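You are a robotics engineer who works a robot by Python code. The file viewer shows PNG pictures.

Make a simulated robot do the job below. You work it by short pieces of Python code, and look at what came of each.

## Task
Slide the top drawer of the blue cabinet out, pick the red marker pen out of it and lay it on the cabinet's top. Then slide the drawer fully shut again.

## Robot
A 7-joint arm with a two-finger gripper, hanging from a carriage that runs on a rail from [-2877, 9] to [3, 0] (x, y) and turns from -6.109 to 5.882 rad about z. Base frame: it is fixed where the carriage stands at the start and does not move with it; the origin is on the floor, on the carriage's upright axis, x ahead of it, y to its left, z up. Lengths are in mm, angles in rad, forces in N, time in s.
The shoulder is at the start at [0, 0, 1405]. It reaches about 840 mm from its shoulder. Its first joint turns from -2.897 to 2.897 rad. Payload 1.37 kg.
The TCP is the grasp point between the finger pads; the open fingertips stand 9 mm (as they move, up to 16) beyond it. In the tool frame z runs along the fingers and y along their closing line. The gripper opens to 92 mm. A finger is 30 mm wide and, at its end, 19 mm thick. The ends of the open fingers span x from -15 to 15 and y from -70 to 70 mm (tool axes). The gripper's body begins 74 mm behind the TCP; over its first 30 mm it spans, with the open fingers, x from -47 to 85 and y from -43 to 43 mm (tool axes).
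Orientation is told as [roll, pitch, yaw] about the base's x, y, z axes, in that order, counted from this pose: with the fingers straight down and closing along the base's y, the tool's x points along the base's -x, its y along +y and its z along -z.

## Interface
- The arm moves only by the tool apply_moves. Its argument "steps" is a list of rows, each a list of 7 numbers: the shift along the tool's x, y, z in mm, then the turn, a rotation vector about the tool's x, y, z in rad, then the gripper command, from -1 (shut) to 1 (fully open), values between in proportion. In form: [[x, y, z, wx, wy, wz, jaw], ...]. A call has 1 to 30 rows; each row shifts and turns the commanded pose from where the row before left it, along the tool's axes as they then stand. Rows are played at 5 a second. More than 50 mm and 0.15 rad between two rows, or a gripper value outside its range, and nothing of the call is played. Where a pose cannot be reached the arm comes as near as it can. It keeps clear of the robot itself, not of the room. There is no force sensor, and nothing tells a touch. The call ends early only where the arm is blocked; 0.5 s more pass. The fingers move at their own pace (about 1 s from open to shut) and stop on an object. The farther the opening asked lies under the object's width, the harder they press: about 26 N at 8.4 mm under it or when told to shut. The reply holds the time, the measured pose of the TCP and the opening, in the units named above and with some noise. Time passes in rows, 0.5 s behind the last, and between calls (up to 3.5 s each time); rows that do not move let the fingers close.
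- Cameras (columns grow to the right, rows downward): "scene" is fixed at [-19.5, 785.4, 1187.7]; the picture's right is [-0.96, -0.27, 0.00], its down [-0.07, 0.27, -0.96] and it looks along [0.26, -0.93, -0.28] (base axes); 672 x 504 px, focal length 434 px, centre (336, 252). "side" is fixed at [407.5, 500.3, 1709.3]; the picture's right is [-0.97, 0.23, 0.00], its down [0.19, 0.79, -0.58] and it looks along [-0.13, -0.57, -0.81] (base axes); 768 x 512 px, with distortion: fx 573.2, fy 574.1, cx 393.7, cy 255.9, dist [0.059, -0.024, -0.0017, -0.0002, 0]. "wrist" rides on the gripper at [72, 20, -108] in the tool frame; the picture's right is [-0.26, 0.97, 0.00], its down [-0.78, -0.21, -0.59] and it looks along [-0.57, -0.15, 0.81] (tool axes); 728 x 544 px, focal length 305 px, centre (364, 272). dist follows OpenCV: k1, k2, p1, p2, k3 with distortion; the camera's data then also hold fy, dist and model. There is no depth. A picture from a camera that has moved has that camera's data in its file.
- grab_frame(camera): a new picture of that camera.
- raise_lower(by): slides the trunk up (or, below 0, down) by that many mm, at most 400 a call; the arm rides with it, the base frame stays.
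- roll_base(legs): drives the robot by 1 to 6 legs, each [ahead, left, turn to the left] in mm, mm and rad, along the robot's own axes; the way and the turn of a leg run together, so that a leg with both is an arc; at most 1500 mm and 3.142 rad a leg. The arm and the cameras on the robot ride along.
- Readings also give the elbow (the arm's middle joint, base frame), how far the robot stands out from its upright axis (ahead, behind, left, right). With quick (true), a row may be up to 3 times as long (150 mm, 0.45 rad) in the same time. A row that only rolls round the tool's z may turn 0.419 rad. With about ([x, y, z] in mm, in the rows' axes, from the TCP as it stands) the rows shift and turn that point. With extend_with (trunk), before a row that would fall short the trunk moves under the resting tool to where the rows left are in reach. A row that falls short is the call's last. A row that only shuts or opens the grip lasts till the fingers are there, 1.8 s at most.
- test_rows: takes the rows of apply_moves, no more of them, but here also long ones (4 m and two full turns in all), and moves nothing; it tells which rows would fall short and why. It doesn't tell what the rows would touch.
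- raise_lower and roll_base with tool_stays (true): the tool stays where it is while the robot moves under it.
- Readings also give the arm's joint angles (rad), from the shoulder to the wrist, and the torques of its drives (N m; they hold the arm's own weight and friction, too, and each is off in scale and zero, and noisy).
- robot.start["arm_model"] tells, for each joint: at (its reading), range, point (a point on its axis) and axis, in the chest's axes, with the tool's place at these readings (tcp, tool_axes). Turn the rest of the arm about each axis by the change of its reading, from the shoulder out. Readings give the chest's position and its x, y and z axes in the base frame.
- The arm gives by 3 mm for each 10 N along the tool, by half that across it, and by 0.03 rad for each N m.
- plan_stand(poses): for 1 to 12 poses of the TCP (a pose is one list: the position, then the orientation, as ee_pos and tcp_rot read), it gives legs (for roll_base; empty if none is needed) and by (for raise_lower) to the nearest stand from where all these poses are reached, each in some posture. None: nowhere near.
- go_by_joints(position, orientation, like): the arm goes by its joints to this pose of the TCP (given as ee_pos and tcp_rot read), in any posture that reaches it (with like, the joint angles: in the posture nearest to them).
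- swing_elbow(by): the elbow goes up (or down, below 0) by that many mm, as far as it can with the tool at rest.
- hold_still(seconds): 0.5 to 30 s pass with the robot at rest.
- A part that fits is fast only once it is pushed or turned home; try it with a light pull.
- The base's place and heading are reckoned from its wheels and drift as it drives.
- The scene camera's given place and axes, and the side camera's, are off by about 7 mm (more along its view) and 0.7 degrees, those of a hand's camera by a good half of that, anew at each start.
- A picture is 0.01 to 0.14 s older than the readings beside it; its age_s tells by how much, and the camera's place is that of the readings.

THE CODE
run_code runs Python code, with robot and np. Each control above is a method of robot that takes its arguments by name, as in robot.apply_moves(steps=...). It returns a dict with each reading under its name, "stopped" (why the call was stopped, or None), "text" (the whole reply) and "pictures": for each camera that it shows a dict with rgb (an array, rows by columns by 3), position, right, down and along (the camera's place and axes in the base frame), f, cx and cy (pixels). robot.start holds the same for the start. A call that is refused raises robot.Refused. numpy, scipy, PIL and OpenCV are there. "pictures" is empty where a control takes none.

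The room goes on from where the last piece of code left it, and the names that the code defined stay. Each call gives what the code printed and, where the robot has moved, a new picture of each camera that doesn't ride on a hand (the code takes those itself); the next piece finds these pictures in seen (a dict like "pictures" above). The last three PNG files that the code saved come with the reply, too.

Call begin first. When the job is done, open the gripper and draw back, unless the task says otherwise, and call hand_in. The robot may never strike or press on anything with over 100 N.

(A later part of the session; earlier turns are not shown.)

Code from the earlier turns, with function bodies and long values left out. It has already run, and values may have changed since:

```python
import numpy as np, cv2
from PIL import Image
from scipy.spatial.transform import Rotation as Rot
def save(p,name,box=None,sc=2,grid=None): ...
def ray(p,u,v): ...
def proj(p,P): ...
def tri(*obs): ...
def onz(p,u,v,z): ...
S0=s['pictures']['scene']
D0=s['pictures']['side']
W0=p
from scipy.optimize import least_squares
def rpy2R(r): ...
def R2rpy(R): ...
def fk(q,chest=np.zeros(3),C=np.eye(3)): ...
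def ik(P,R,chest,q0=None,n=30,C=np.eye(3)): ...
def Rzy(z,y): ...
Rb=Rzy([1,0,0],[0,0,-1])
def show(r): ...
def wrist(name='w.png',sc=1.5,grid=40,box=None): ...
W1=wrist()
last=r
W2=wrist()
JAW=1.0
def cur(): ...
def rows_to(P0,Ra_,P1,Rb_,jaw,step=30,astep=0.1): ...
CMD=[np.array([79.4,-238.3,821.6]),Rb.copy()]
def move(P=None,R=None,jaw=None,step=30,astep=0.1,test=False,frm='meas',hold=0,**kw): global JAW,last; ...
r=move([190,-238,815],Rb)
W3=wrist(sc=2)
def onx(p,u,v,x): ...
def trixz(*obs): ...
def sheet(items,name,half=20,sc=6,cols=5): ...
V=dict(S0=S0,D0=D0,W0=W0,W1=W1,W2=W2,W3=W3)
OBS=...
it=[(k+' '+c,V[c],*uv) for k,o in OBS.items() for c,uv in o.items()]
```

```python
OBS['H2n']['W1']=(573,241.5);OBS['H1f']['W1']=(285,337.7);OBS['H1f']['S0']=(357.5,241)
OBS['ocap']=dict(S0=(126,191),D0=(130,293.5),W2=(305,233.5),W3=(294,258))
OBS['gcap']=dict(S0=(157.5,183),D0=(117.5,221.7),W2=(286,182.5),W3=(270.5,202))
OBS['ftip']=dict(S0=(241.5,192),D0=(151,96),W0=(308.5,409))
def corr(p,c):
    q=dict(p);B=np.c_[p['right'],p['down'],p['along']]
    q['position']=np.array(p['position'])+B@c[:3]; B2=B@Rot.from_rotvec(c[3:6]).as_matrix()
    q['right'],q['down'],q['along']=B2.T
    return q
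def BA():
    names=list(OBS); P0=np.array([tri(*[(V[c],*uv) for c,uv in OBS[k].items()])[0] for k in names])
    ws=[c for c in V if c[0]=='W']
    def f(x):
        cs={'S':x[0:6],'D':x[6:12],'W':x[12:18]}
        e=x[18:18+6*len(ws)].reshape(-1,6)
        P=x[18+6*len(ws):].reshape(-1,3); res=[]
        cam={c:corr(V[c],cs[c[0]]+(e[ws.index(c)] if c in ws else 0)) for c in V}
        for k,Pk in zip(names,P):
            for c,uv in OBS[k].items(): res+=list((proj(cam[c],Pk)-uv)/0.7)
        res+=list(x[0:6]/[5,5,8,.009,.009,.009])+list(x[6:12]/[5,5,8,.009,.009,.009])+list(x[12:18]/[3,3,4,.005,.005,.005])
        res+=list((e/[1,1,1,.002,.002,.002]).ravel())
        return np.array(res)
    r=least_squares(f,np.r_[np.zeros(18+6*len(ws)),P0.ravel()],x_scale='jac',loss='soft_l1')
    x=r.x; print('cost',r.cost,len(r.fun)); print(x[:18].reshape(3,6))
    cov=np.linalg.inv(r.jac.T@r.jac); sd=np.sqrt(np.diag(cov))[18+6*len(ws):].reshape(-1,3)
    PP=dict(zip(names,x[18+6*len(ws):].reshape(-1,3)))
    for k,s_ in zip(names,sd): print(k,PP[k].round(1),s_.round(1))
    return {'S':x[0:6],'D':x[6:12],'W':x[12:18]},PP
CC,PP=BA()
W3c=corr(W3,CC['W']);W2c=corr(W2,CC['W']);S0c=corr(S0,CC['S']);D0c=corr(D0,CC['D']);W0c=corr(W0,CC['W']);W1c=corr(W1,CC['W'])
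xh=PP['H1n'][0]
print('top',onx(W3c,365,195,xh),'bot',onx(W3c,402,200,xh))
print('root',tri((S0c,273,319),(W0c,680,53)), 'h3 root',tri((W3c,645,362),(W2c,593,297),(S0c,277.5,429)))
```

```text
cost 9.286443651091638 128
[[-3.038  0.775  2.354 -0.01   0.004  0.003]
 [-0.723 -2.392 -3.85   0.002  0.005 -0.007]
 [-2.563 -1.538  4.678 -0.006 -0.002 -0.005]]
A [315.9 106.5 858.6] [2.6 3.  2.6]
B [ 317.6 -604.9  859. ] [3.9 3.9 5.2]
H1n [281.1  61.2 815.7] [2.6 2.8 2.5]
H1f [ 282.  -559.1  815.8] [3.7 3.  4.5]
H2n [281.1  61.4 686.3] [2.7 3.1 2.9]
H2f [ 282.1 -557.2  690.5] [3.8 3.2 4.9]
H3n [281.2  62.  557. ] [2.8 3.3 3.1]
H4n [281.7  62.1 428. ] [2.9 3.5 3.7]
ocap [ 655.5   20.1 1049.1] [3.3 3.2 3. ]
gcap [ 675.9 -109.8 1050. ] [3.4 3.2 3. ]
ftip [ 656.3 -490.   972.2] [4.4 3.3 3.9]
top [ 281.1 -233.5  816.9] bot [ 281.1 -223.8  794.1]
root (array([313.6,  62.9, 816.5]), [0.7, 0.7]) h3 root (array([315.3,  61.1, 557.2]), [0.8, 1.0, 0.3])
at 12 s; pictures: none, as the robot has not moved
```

```python
move([255,-249,806],Rb,jaw=0.6,step=25)
move([292,-249,805.5],Rb,step=12)
W4=wrist(sc=1.5)
sc_=robot.grab_frame(camera='scene')['pictures']['scene']; save(sc_,'a.png',(270,220,430,340),6,20)
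sd_=robot.grab_frame(camera='side')['pictures']['side']; save(sd_,'b.png',(320,140,480,260),6,20)
```

```text
{'stopped': None, 'time_s': 12.7, 'ee_pos': [254.4, -247.7, 806.2], 'tcp_rot': [-1.572, 0.003, 1.567], 'grip_width': 74.4, 'joint angles': [0.497, 0.29, 0.567, 0.396, -1.037, 0.576, -0.616], 'joint torques': [0.1, 10.13, 15.58, 5.72, 0.1, 1.0, 0.05], 'elbow': [-201.2, -84.1, 884.1], 'chest position': [-365.7, 1.0, 1105.2], 'robot x, y, heading': [-362.4, -1.9, 0.008]}
{'stopped': None, 'time_s': 14.6, 'ee_pos': [291.5, -251.3, 807.1], 'tcp_rot': [-1.567, -0.007, 1.567], 'grip_width': 74.4, 'joint angles': [0.454, 0.559, 0.344, 0.279, -0.906, 0.581, -0.75], 'joint torques': [-0.23, 11.14, 15.45, 5.1, -0.11, 1.17, 0.05], 'elbow': [-160.5, -99.1, 906.6], 'chest position': [-365.4, 0.8, 1105.2], 'robot x, y, heading': [-362.4, -1.9, 0.008]}
at 15 s; pictures: scene, side, w.png, a.png, b.png
```

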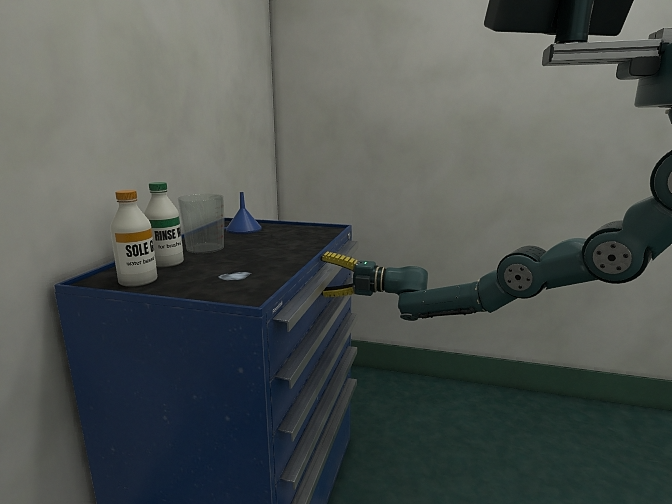

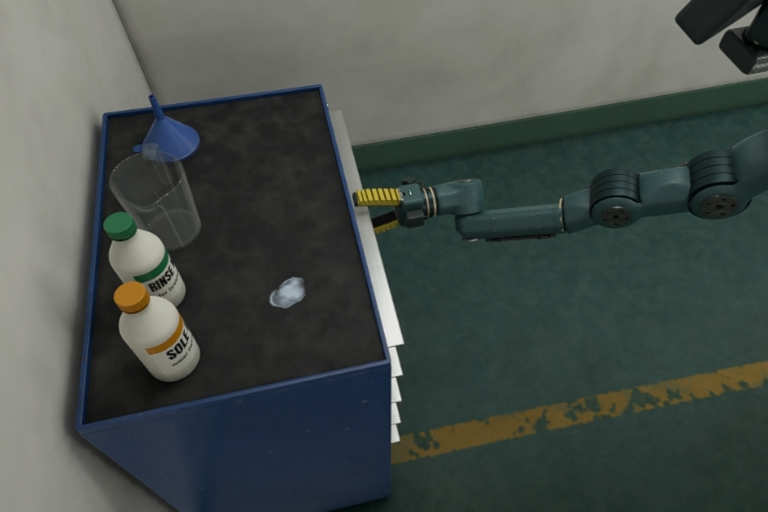

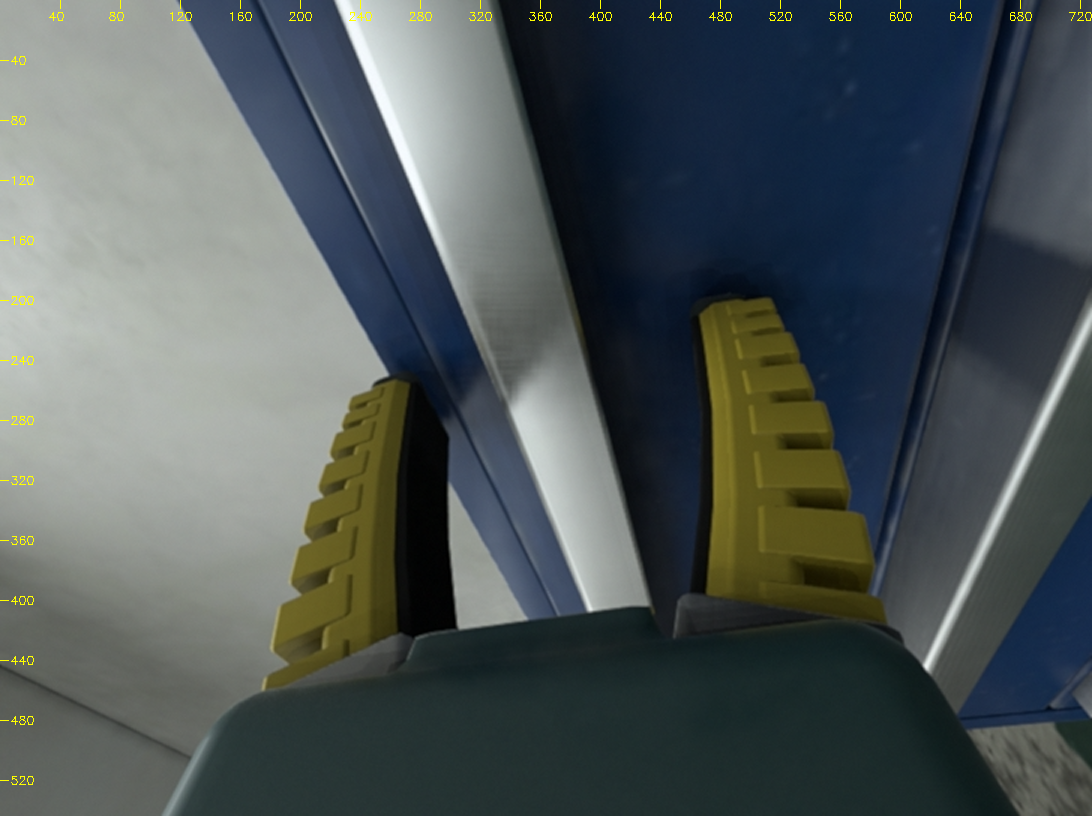

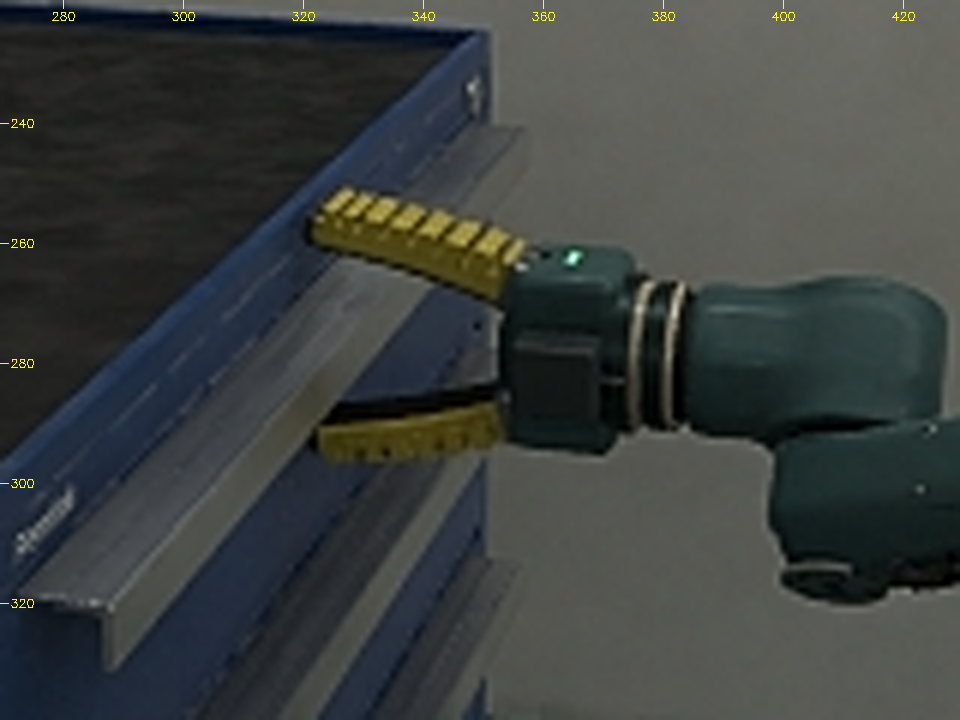

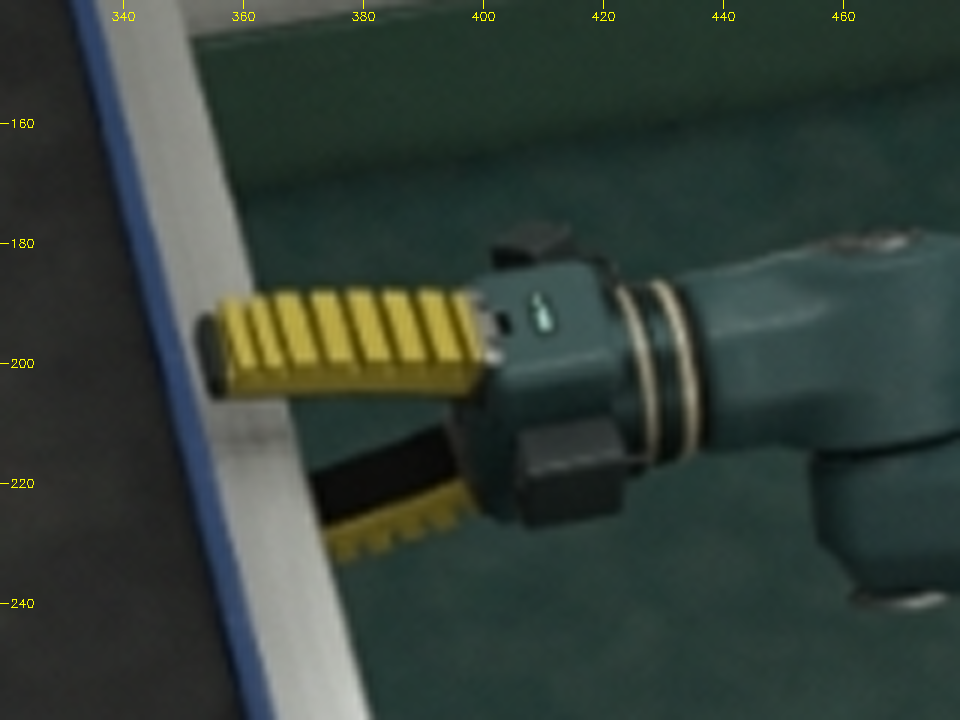

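```python
def grip(j,n=3):
    global last,JAW
    JAW=j; last=robot.apply_moves(steps=[[0,0,0,0,0,0,j]]*n); show(last); return last
def cam(c): return robot.grab_frame(camera=c)['pictures'][c]
grip(-1)
W5=wrist(sc=1.5)
save(cam('scene'),'a.png',(270,220,430,340),6,20)
```

```text
{'stopped': None, 'time_s': 16.2, 'ee_pos': [293.6, -250.6, 811.5], 'tcp_rot': [-1.596, -0.001, 1.568], 'grip_width': 15.2, 'joint angles': [0.45, 0.569, 0.325, 0.291, -0.871, 0.593, -0.782], 'joint torques': [1.08, 9.1, 11.64, 3.48, -0.43, -0.24, 0.1], 'elbow': [-159.9, -96.2, 908.2], 'chest position': [-363.7, 1.4, 1107.3], 'robot x, y, heading': [-362.4, -1.9, 0.008]}
at 16 s; pictures: scene, side, w.png, a.png
```

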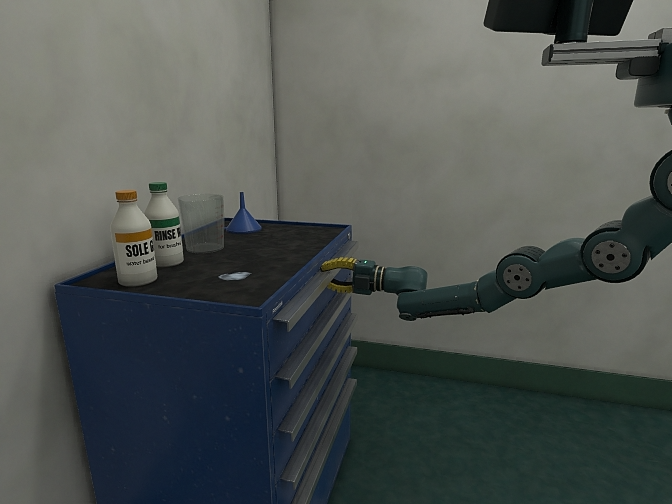

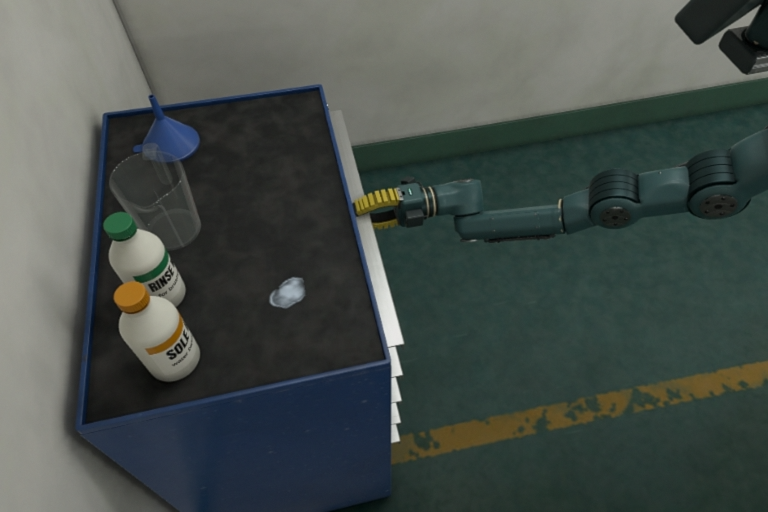

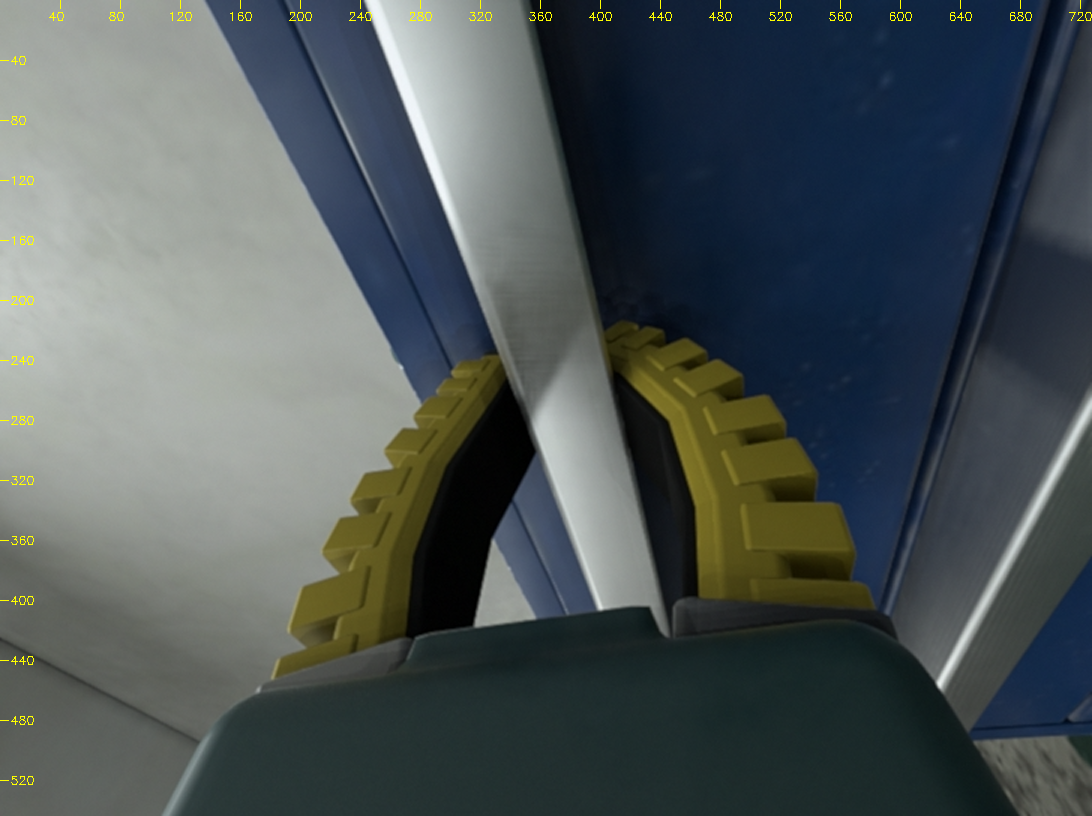

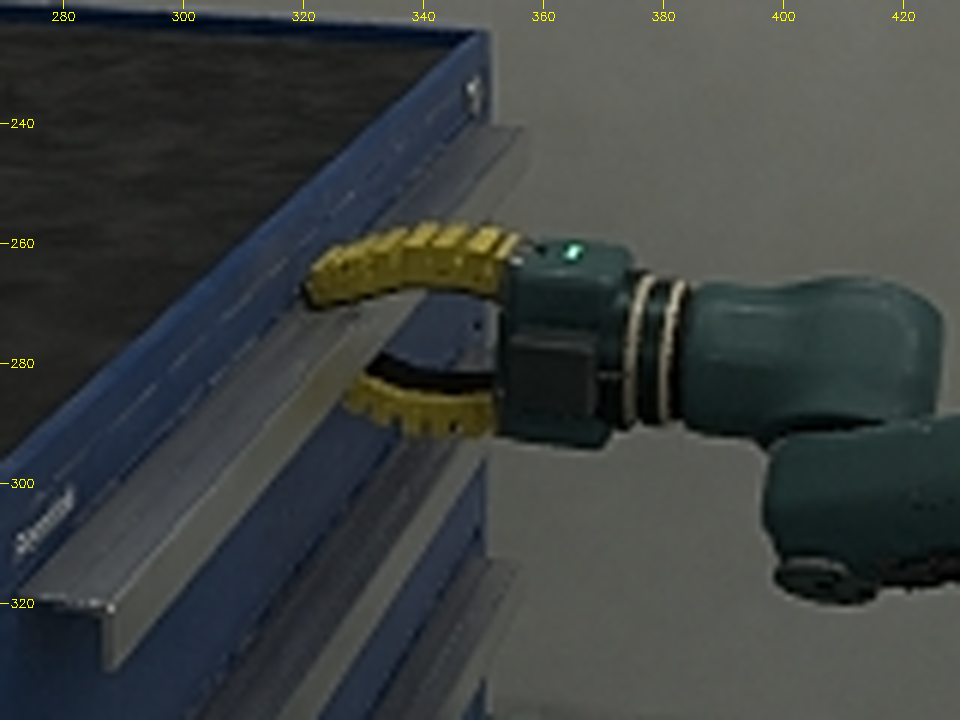

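```python
def rows(rs,**kw):
    global last
    last=robot.apply_moves(steps=[[float(a) for a in r] for r in rs],**kw); show(last)
    if last['stopped']: print(last['text'])
    return last
rows([[0,-3,0,0,0,0,-1]]+[[0,0,-4,0,0,0,-1]]*3)
rows([[0,0,-5,0,0,0,-1]]*4)
W5=wrist(sc=1.2)
save(cam('scene'),'a.png',(250,220,450,360),5,20)
```

```text
{'stopped': None, 'time_s': 17.4, 'ee_pos': [283.1, -251.0, 812.5], 'tcp_rot': [-1.587, -0.002, 1.565], 'grip_width': 15.6, 'joint angles': [0.466, 0.476, 0.41, 0.326, -0.929, 0.585, -0.723], 'joint torques': [0.31, 10.28, 14.93, 5.33, -0.24, 1.08, 0.22], 'elbow': [-174.1, -92.5, 899.4], 'chest position': [-364.1, 1.3, 1107.3], 'robot x, y, heading': [-362.4, -1.9, 0.008]}
{'stopped': None, 'time_s': 18.7, 'ee_pos': [261.1, -251.0, 810.7], 'tcp_rot': [-1.585, -0.002, 1.565], 'grip_width': 15.8, 'joint angles': [0.494, 0.33, 0.531, 0.387, -1.007, 0.583, -0.639], 'joint torques': [-1.29, 8.79, 13.42, 4.85, -0.59, 0.76, 0.15], 'elbow': [-194.6, -88.7, 886.8], 'chest position': [-364.2, 1.0, 1107.3], 'robot x, y, heading': [-362.4, -1.9, 0.008]}
at 19 s; pictures: scene, side, w.png, a.png
```

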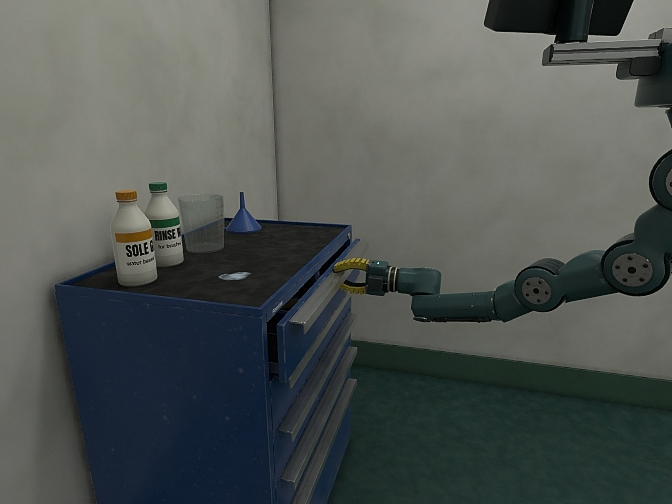

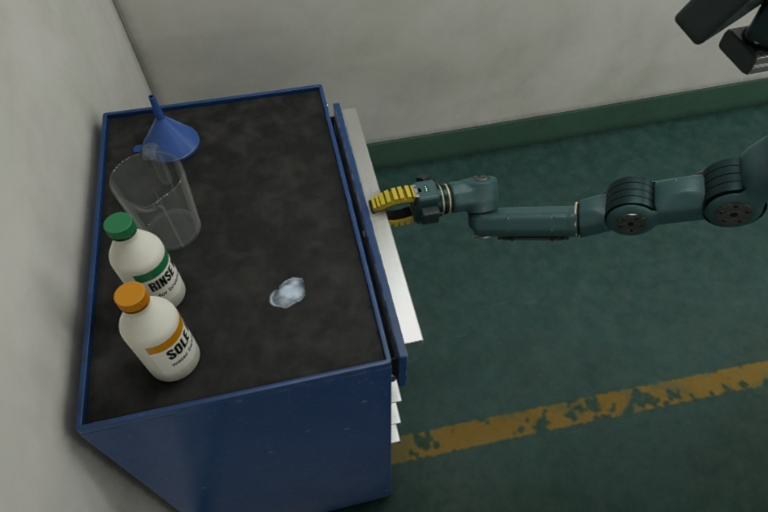

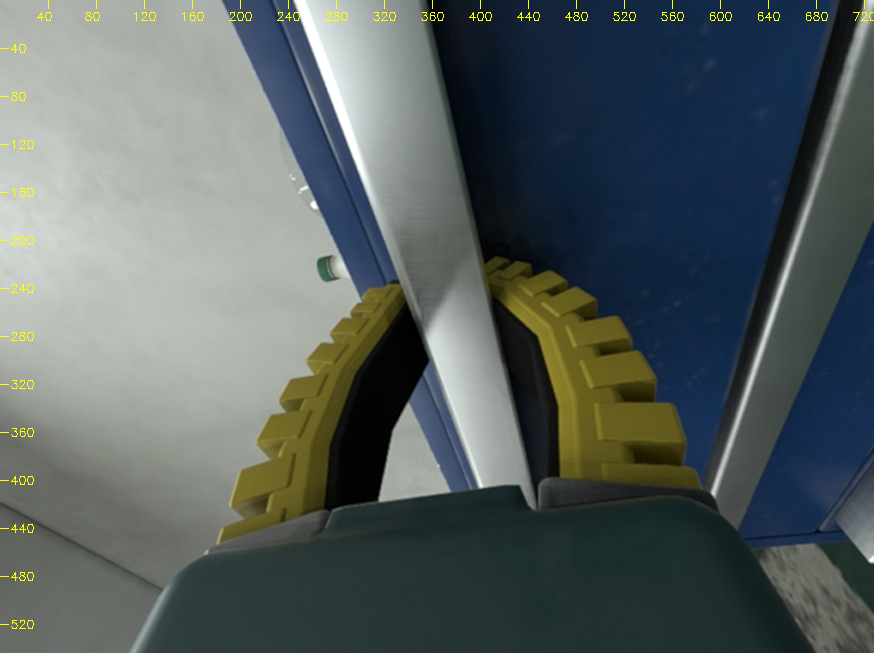

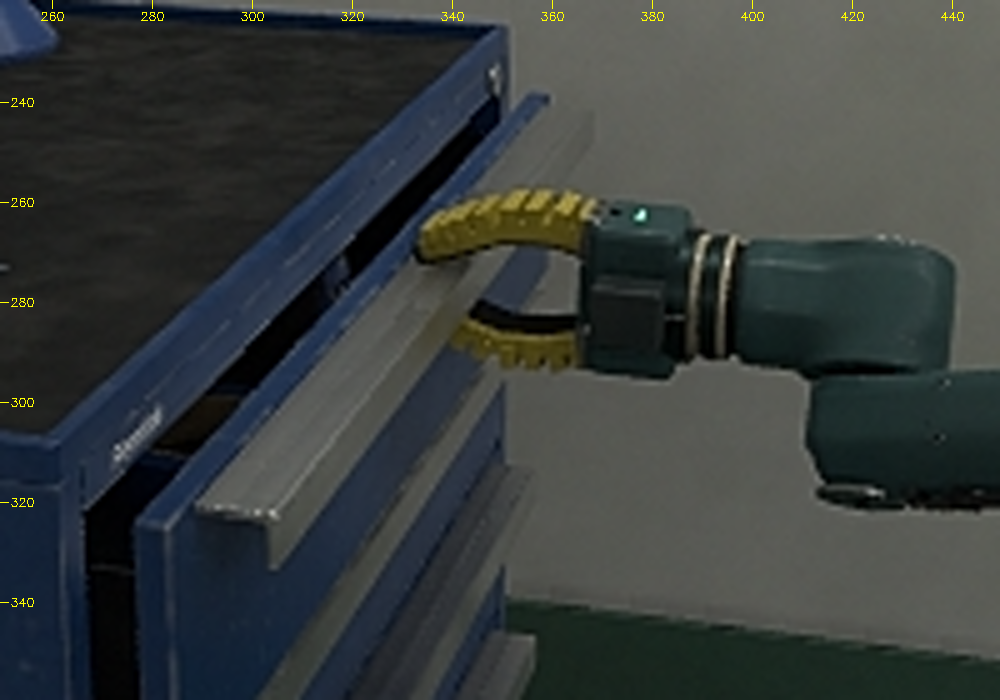

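```python
rows([[0,0,-5,0,0,0,-1]]+[[0,0,-10,0,0,0,-1]]*8+[[0,0,-5,0,0,0,-1]])
rows([[0,0,-5,0,0,0,-1]]+[[0,0,-10,0,0,0,-1]]*8+[[0,0,-5,0,0,0,-1]])
save(cam('side'),'a.png',(300,60,560,420),3,20)
```

```text
{'stopped': None, 'time_s': 21.1, 'ee_pos': [170.8, -249.7, 810.5], 'tcp_rot': [-1.587, -0.002, 1.565], 'grip_width': 15.3, 'joint angles': [0.627, -0.106, 0.829, 0.599, -1.211, 0.667, -0.433], 'joint torques': [0.78, 4.97, 11.41, 3.85, -0.24, -0.05, 0.23], 'elbow': [-274.0, -66.7, 857.3], 'chest position': [-363.6, 1.3, 1107.3], 'robot x, y, heading': [-362.4, -1.9, 0.008]}
{'stopped': None, 'time_s': 23.4, 'ee_pos': [82.8, -250.6, 810.7], 'tcp_rot': [-1.585, -0.002, 1.565], 'grip_width': 15.9, 'joint angles': [0.799, -0.422, 0.974, 0.777, -1.318, 0.826, -0.347], 'joint torques': [1.23, 3.5, 11.51, 4.43, -0.01, 0.06, 0.05], 'elbow': [-330.1, -35.9, 857.7], 'chest position': [-364.5, 1.1, 1111.6], 'robot x, y, heading': [-362.4, -1.9, 0.008]}
at 23 s; pictures: scene, side, a.png
```

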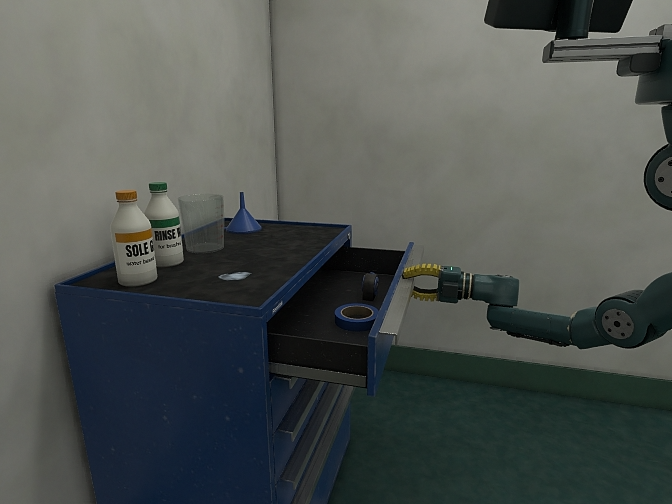

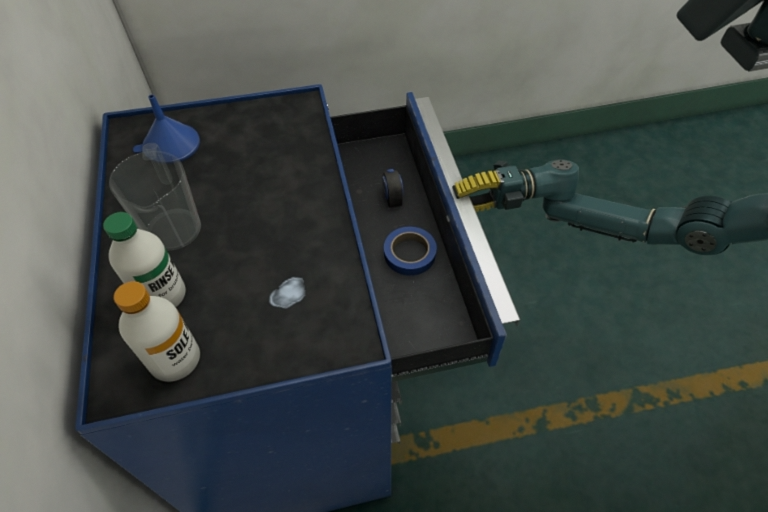

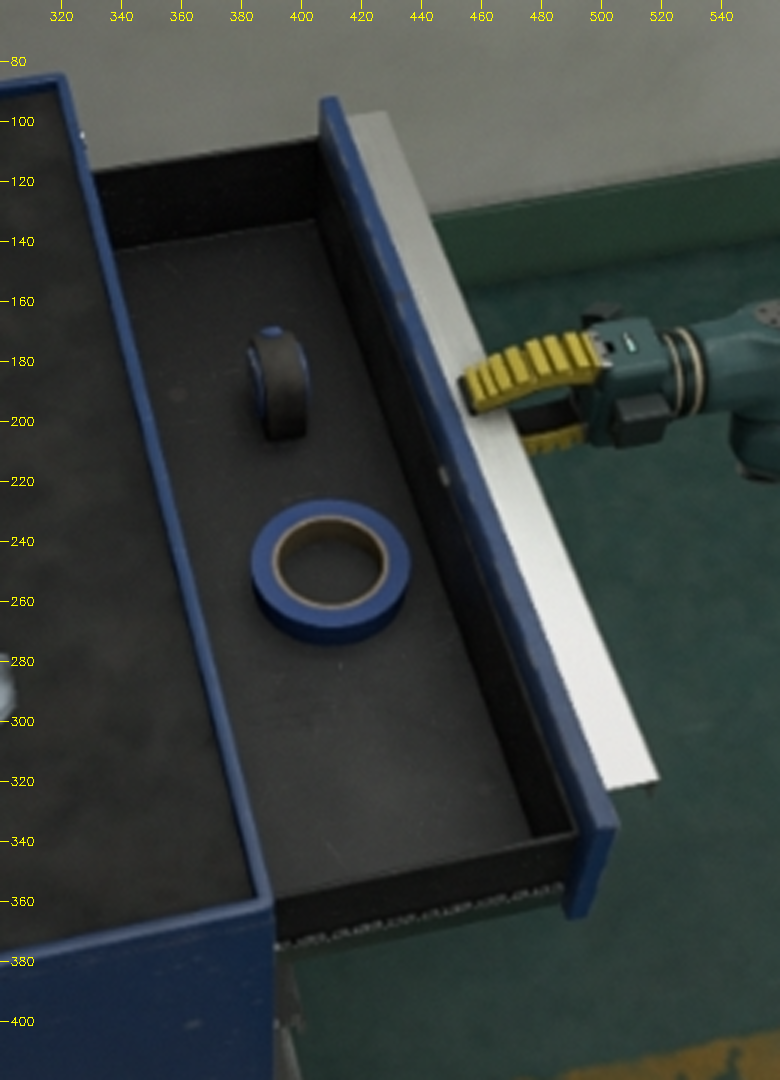

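```python
print(robot.test_rows(steps=[[0,0,-20,0,0,0,-1]]*10)['text'])
for i in range(5):
    x0=last['ee_pos'][0]; g0=last['grip_width']
    rows([[0,0,-5,0,0,0,-1]]*4)
    if x0-last['ee_pos'][0]<16 or abs(last['grip_width']-g0)>2: print('lag'); break
save(cam('side'),'a.png',(300,60,620,420),3,20)
```

```text
every row is in reach
{'stopped': None, 'time_s': 24.6, 'ee_pos': [60.2, -250.3, 810.9], 'tcp_rot': [-1.585, -0.002, 1.565], 'grip_width': 15.9, 'joint angles': [0.852, -0.49, 0.998, 0.819, -1.339, 0.874, -0.332], 'joint torques': [-0.04, 2.87, 10.82, 3.99, -0.12, 0.06, 0.16], 'elbow': [-343.5, -25.1, 855.4], 'chest position': [-364.7, 0.9, 1111.6], 'robot x, y, heading': [-362.4, -1.9, 0.008]}
{'stopped': None, 'time_s': 25.7, 'ee_pos': [42.9, -248.8, 811.4], 'tcp_rot': [-1.585, -0.002, 1.565], 'grip_width': 15.1, 'joint angles': [0.899, -0.543, 1.014, 0.852, -1.358, 0.92, -0.321], 'joint torques': [-0.31, 2.51, 10.69, 4.21, -0.14, 0.23, 0.1], 'elbow': [-352.2, -13.8, 854.3], 'chest position': [-364.5, 0.7, 1111.6], 'robot x, y, heading': [-362.4, -1.9, 0.008]}
{'stopped': None, 'time_s': 26.8, 'ee_pos': [22.7, -249.5, 811.0], 'tcp_rot': [-1.587, -0.002, 1.57], 'grip_width': 15.1, 'joint angles': [0.956, -0.595, 1.03, 0.887, -1.377, 0.976, -0.311], 'joint torques': [0.37, 2.18, 10.54, 4.11, 0.0, 0.28, 0.1], 'elbow': [-358.0, -4.1, 857.9], 'chest position': [-364.4, 0.8, 1111.6], 'robot x, y, heading': [-362.4, -1.9, 0.008]}
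{'stopped': None, 'time_s': 27.9, 'ee_pos': [0.6, -249.2, 812.2], 'tcp_rot': [-1.589, -0.004, 1.57], 'grip_width': 15.1, 'joint angles': [1.019, -0.641, 1.042, 0.916, -1.396, 1.037, -0.304], 'joint torques': [0.83, 2.08, 10.05, 3.77, -0.2, -0.24, 0.14], 'elbow': [-368.8, 2.0, 857.4], 'chest position': [-364.7, 1.1, 1111.6], 'robot x, y, heading': [-362.4, -1.9, 0.008]}
{'stopped': None, 'time_s': 29.0, 'ee_pos': [-17.4, -249.8, 809.8], 'tcp_rot': [-1.589, -0.004, 1.57], 'grip_width': 15.1, 'joint angles': [1.084, -0.682, 1.051, 0.944, -1.417, 1.1, -0.295], 'joint torques': [1.17, 1.16, 9.51, 3.86, -0.23, 0.06, 0.05], 'elbow': [-366.6, 7.5, 859.2], 'chest position': [-364.4, 0.9, 1111.6], 'robot x, y, heading': [-362.4, -1.9, 0.008]}
at 29 s; pictures: scene, side, a.png
```

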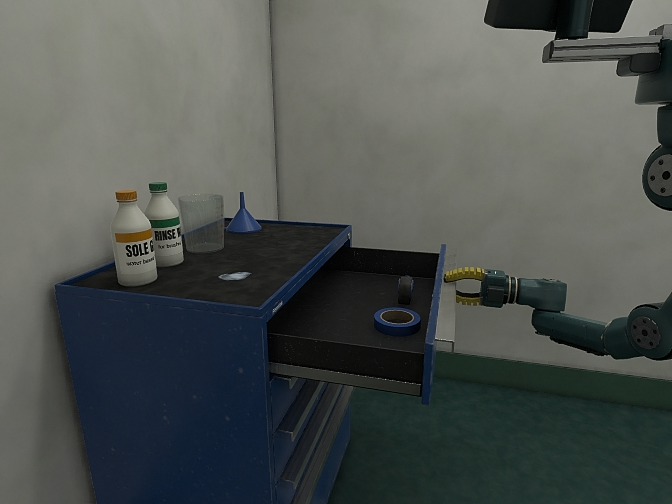

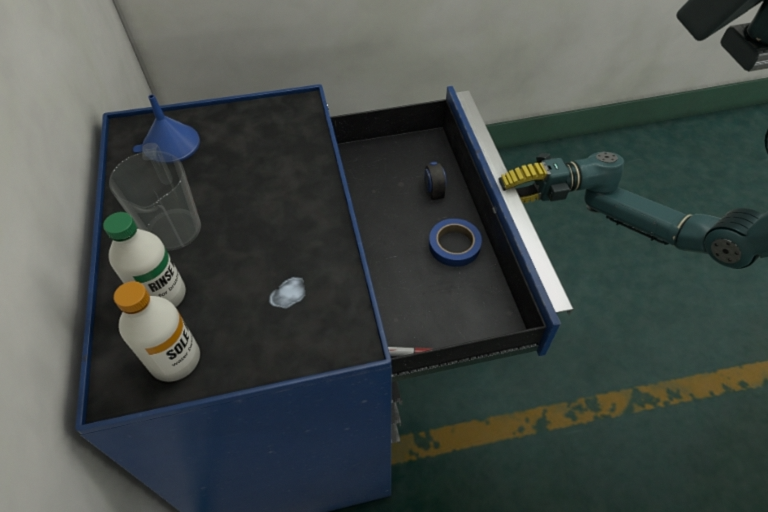

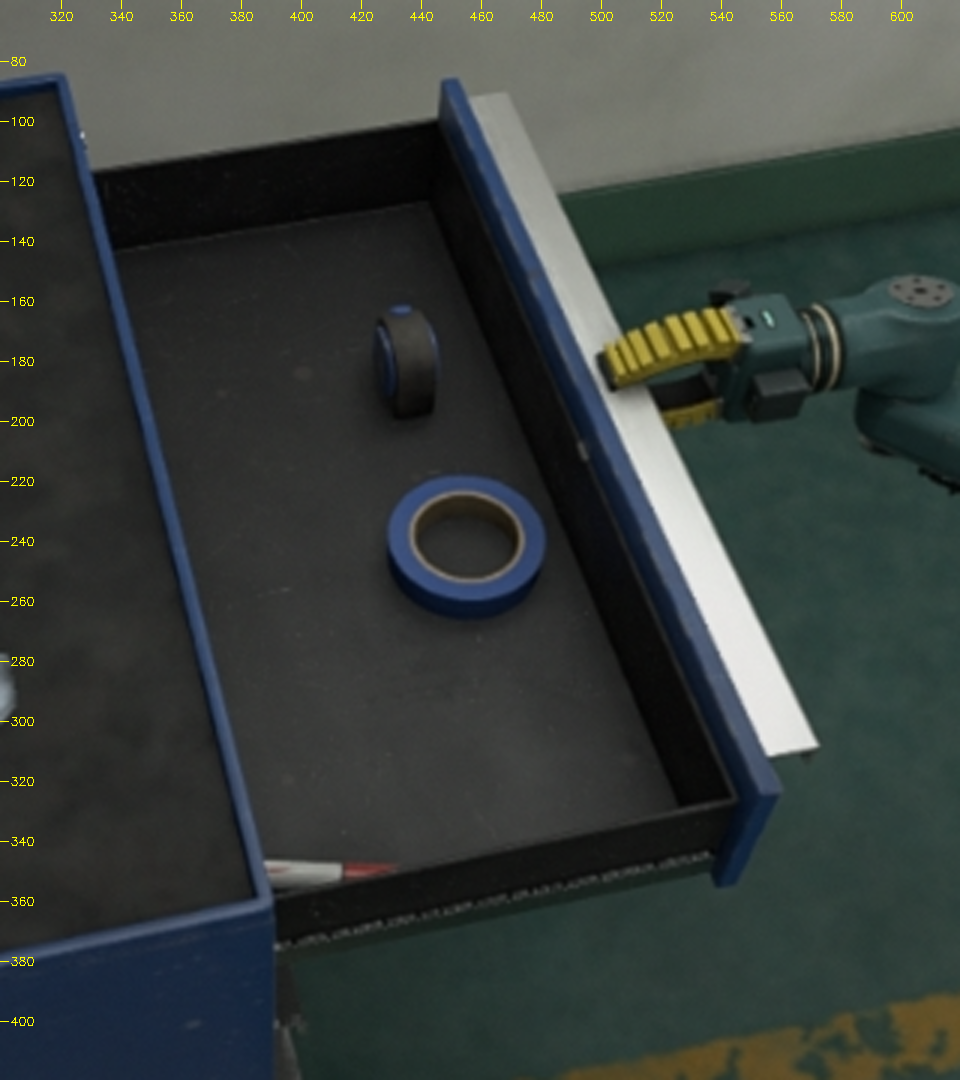

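```python
xs=last['ee_pos'][0]; tot=0
for i in range(9):
    g0=last['grip_width']
    rows([[0,0,-4,0,0,0,-1]]*3); tot+=12
    lag=tot-(xs-last['ee_pos'][0]); print('lag',round(lag,1))
    if lag>4.5 or abs(last['grip_width']-15.4)>2: print('stop'); break
save(cam('side'),'a.png',(300,60,660,420),3,20)
```

```text
{'stopped': None, 'time_s': 30.0, 'ee_pos': [-31.5, -249.7, 810.6], 'tcp_rot': [-1.587, -0.004, 1.57], 'grip_width': 15.4, 'joint angles': [1.127, -0.705, 1.058, 0.96, -1.431, 1.14, -0.291], 'joint torques': [-0.04, 1.79, 10.69, 4.31, 0.08, 0.07, 0.16], 'elbow': [-369.6, 14.5, 859.4], 'chest position': [-364.8, 1.0, 1111.5], 'robot x, y, heading': [-362.4, -1.9, 0.008]}
lag -2.1
{'stopped': None, 'time_s': 30.9, 'ee_pos': [-42.8, -249.1, 810.9], 'tcp_rot': [-1.587, -0.004, 1.57], 'grip_width': 15.0, 'joint angles': [1.171, -0.724, 1.059, 0.972, -1.443, 1.183, -0.288], 'joint torques': [1.81, 1.26, 10.03, 3.95, -0.05, -0.54, 0.07], 'elbow': [-373.6, 18.7, 858.6], 'chest position': [-364.2, 1.2, 1111.6], 'robot x, y, heading': [-362.4, -1.9, 0.008]}
lag -1.4
{'stopped': None, 'time_s': 31.8, 'ee_pos': [-55.2, -250.0, 811.7], 'tcp_rot': [-1.589, -0.004, 1.57], 'grip_width': 15.0, 'joint angles': [1.213, -0.74, 1.063, 0.983, -1.454, 1.223, -0.286], 'joint torques': [1.46, 1.37, 9.57, 3.79, -0.13, -0.83, 0.12], 'elbow': [-375.7, 22.6, 861.2], 'chest position': [-364.5, 1.3, 1111.6], 'robot x, y, heading': [-362.4, -1.9, 0.008]}
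lag -1.8
{'stopped': None, 'time_s': 32.7, 'ee_pos': [-68.2, -249.3, 812.2], 'tcp_rot': [-1.587, -0.004, 1.57], 'grip_width': 15.6, 'joint angles': [1.264, -0.757, 1.066, 0.997, -1.47, 1.272, -0.281], 'joint torques': [1.34, 1.54, 10.52, 4.19, 0.23, -0.37, 0.14], 'elbow': [-374.3, 25.8, 860.6], 'chest position': [-364.7, 1.2, 1111.6], 'robot x, y, heading': [-362.4, -1.9, 0.008]}
lag -2.8
{'stopped': None, 'time_s': 33.7, 'ee_pos': [-78.5, -249.8, 810.7], 'tcp_rot': [-1.587, -0.004, 1.57], 'grip_width': 15.5, 'joint angles': [1.307, -0.771, 1.068, 1.005, -1.482, 1.314, -0.279], 'joint torques': [1.01, 1.4, 10.2, 4.15, 0.17, -0.41, 0.16], 'elbow': [-373.6, 29.2, 858.0], 'chest position': [-364.5, 1.1, 1111.6], 'robot x, y, heading': [-362.4, -1.9, 0.008]}
lag -1.1
{'stopped': None, 'time_s': 34.6, 'ee_pos': [-91.1, -249.6, 811.3], 'tcp_rot': [-1.589, -0.004, 1.57], 'grip_width': 15.5, 'joint angles': [1.358, -0.78, 1.068, 1.012, -1.494, 1.363, -0.278], 'joint torques': [1.23, 1.21, 9.22, 3.62, -0.31, -0.72, 0.13], 'elbow': [-373.7, 30.4, 863.0], 'chest position': [-364.4, 1.2, 1111.6], 'robot x, y, heading': [-362.4, -1.9, 0.008]}
lag -1.7
{'stopped': None, 'time_s': 35.5, 'ee_pos': [-100.8, -249.9, 810.7], 'tcp_rot': [-1.587, -0.004, 1.57], 'grip_width': 15.5, 'joint angles': [1.401, -0.792, 1.068, 1.021, -1.508, 1.405, -0.276], 'joint torques': [1.67, 0.89, 9.72, 4.76, 0.58, 0.76, 0.05], 'elbow': [-372.3, 34.4, 860.2], 'chest position': [-363.7, 0.7, 1111.7], 'robot x, y, heading': [-362.3, -1.9, 0.008]}
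lag 0.6
{'stopped': None, 'time_s': 36.4, 'ee_pos': [-102.8, -249.8, 809.3], 'tcp_rot': [-1.593, -0.002, 1.568], 'grip_width': 13.6, 'joint angles': [1.426, -0.789, 1.063, 1.018, -1.511, 1.429, -0.281], 'joint torques': [7.87, 1.42, 10.21, 4.11, 2.23, 0.55, 0.09], 'elbow': [-370.2, 35.2, 860.9], 'chest position': [-360.8, 0.5, 1112.1], 'robot x, y, heading': [-362.1, -1.9, 0.008]}
lag 10.6
stop
at 36 s; pictures: scene, side, a.png
```

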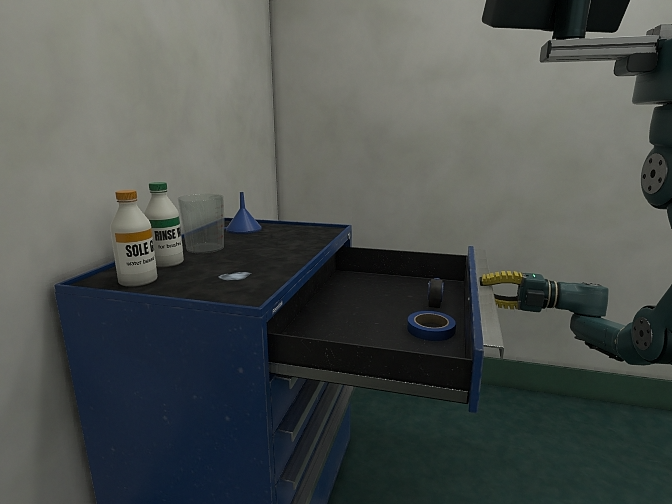

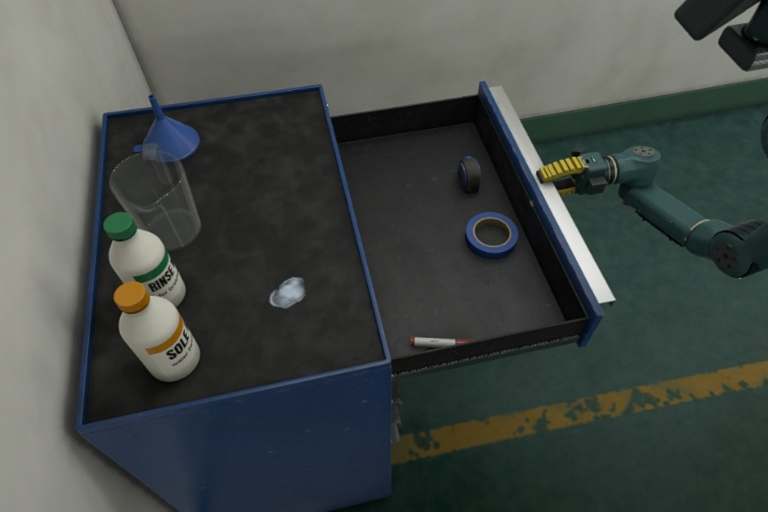

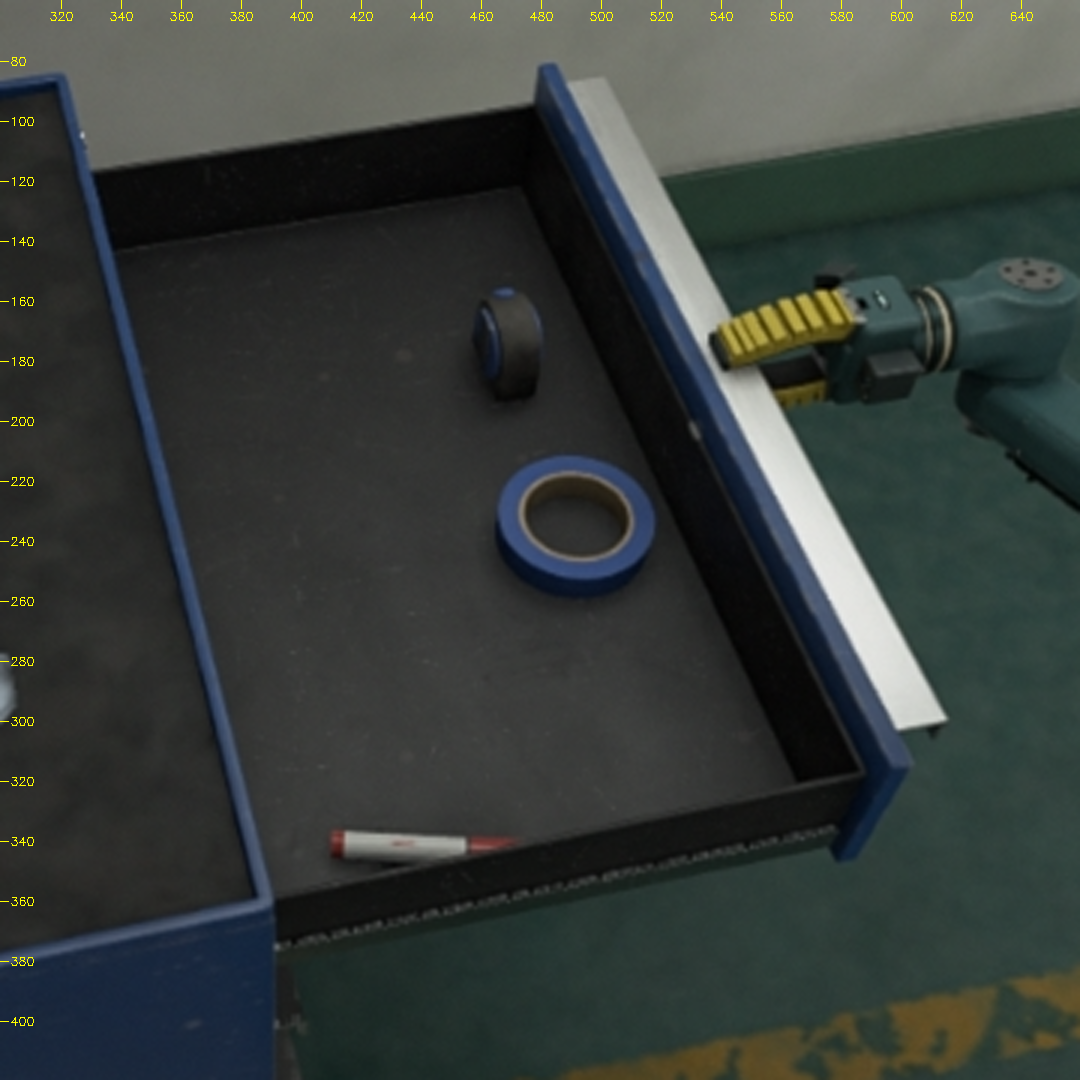

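```python
rows([[0,0,4,0,0,0,-1]]*3)
grip(0.7)
rows([[0,0,-10,0,0,0,0.7]]*2+[[0,0,-20,0,0,0,0.7]]*3)
save(cam('scene'),'a.png',(400,200,672,440),3,20)
```

```text
{'stopped': None, 'time_s': 37.3, 'ee_pos': [-100.3, -248.5, 810.5], 'tcp_rot': [-1.588, -0.005, 1.571], 'grip_width': 14.8, 'joint angles': [1.401, -0.789, 1.065, 1.023, -1.508, 1.405, -0.276], 'joint torques': [1.7, 1.18, 9.94, 4.23, 0.45, -0.03, 0.12], 'elbow': [-371.6, 34.7, 862.1], 'chest position': [-364.2, 1.2, 1111.7], 'robot x, y, heading': [-362.5, -1.9, 0.008]}
{'stopped': None, 'time_s': 38.7, 'ee_pos': [-103.6, -250.0, 809.8], 'tcp_rot': [-1.572, -0.004, 1.569], 'grip_width': 78.6, 'joint angles': [1.41, -0.794, 1.072, 1.03, -1.527, 1.408, -0.262], 'joint torques': [-0.38, 2.28, 11.56, 4.91, 1.57, 0.52, 0.0], 'elbow': [-370.3, 34.7, 859.2], 'chest position': [-365.3, 1.0, 1111.0], 'robot x, y, heading': [-362.4, -1.9, 0.008]}
{'stopped': None, 'time_s': 40.2, 'ee_pos': [-185.5, -247.7, 809.7], 'tcp_rot': [-1.571, -0.004, 1.567], 'grip_width': 78.6, 'joint angles': [1.752, -0.796, 1.063, 1.063, -1.613, 1.738, -0.241], 'joint torques': [-0.47, 2.0, 10.82, 4.41, 1.67, 0.35, 0.0], 'elbow': [-357.4, 35.9, 857.2], 'chest position': [-365.2, 1.1, 1105.9], 'robot x, y, heading': [-362.4, -1.9, 0.008]}
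at 40 s; pictures: scene, side, a.png
```

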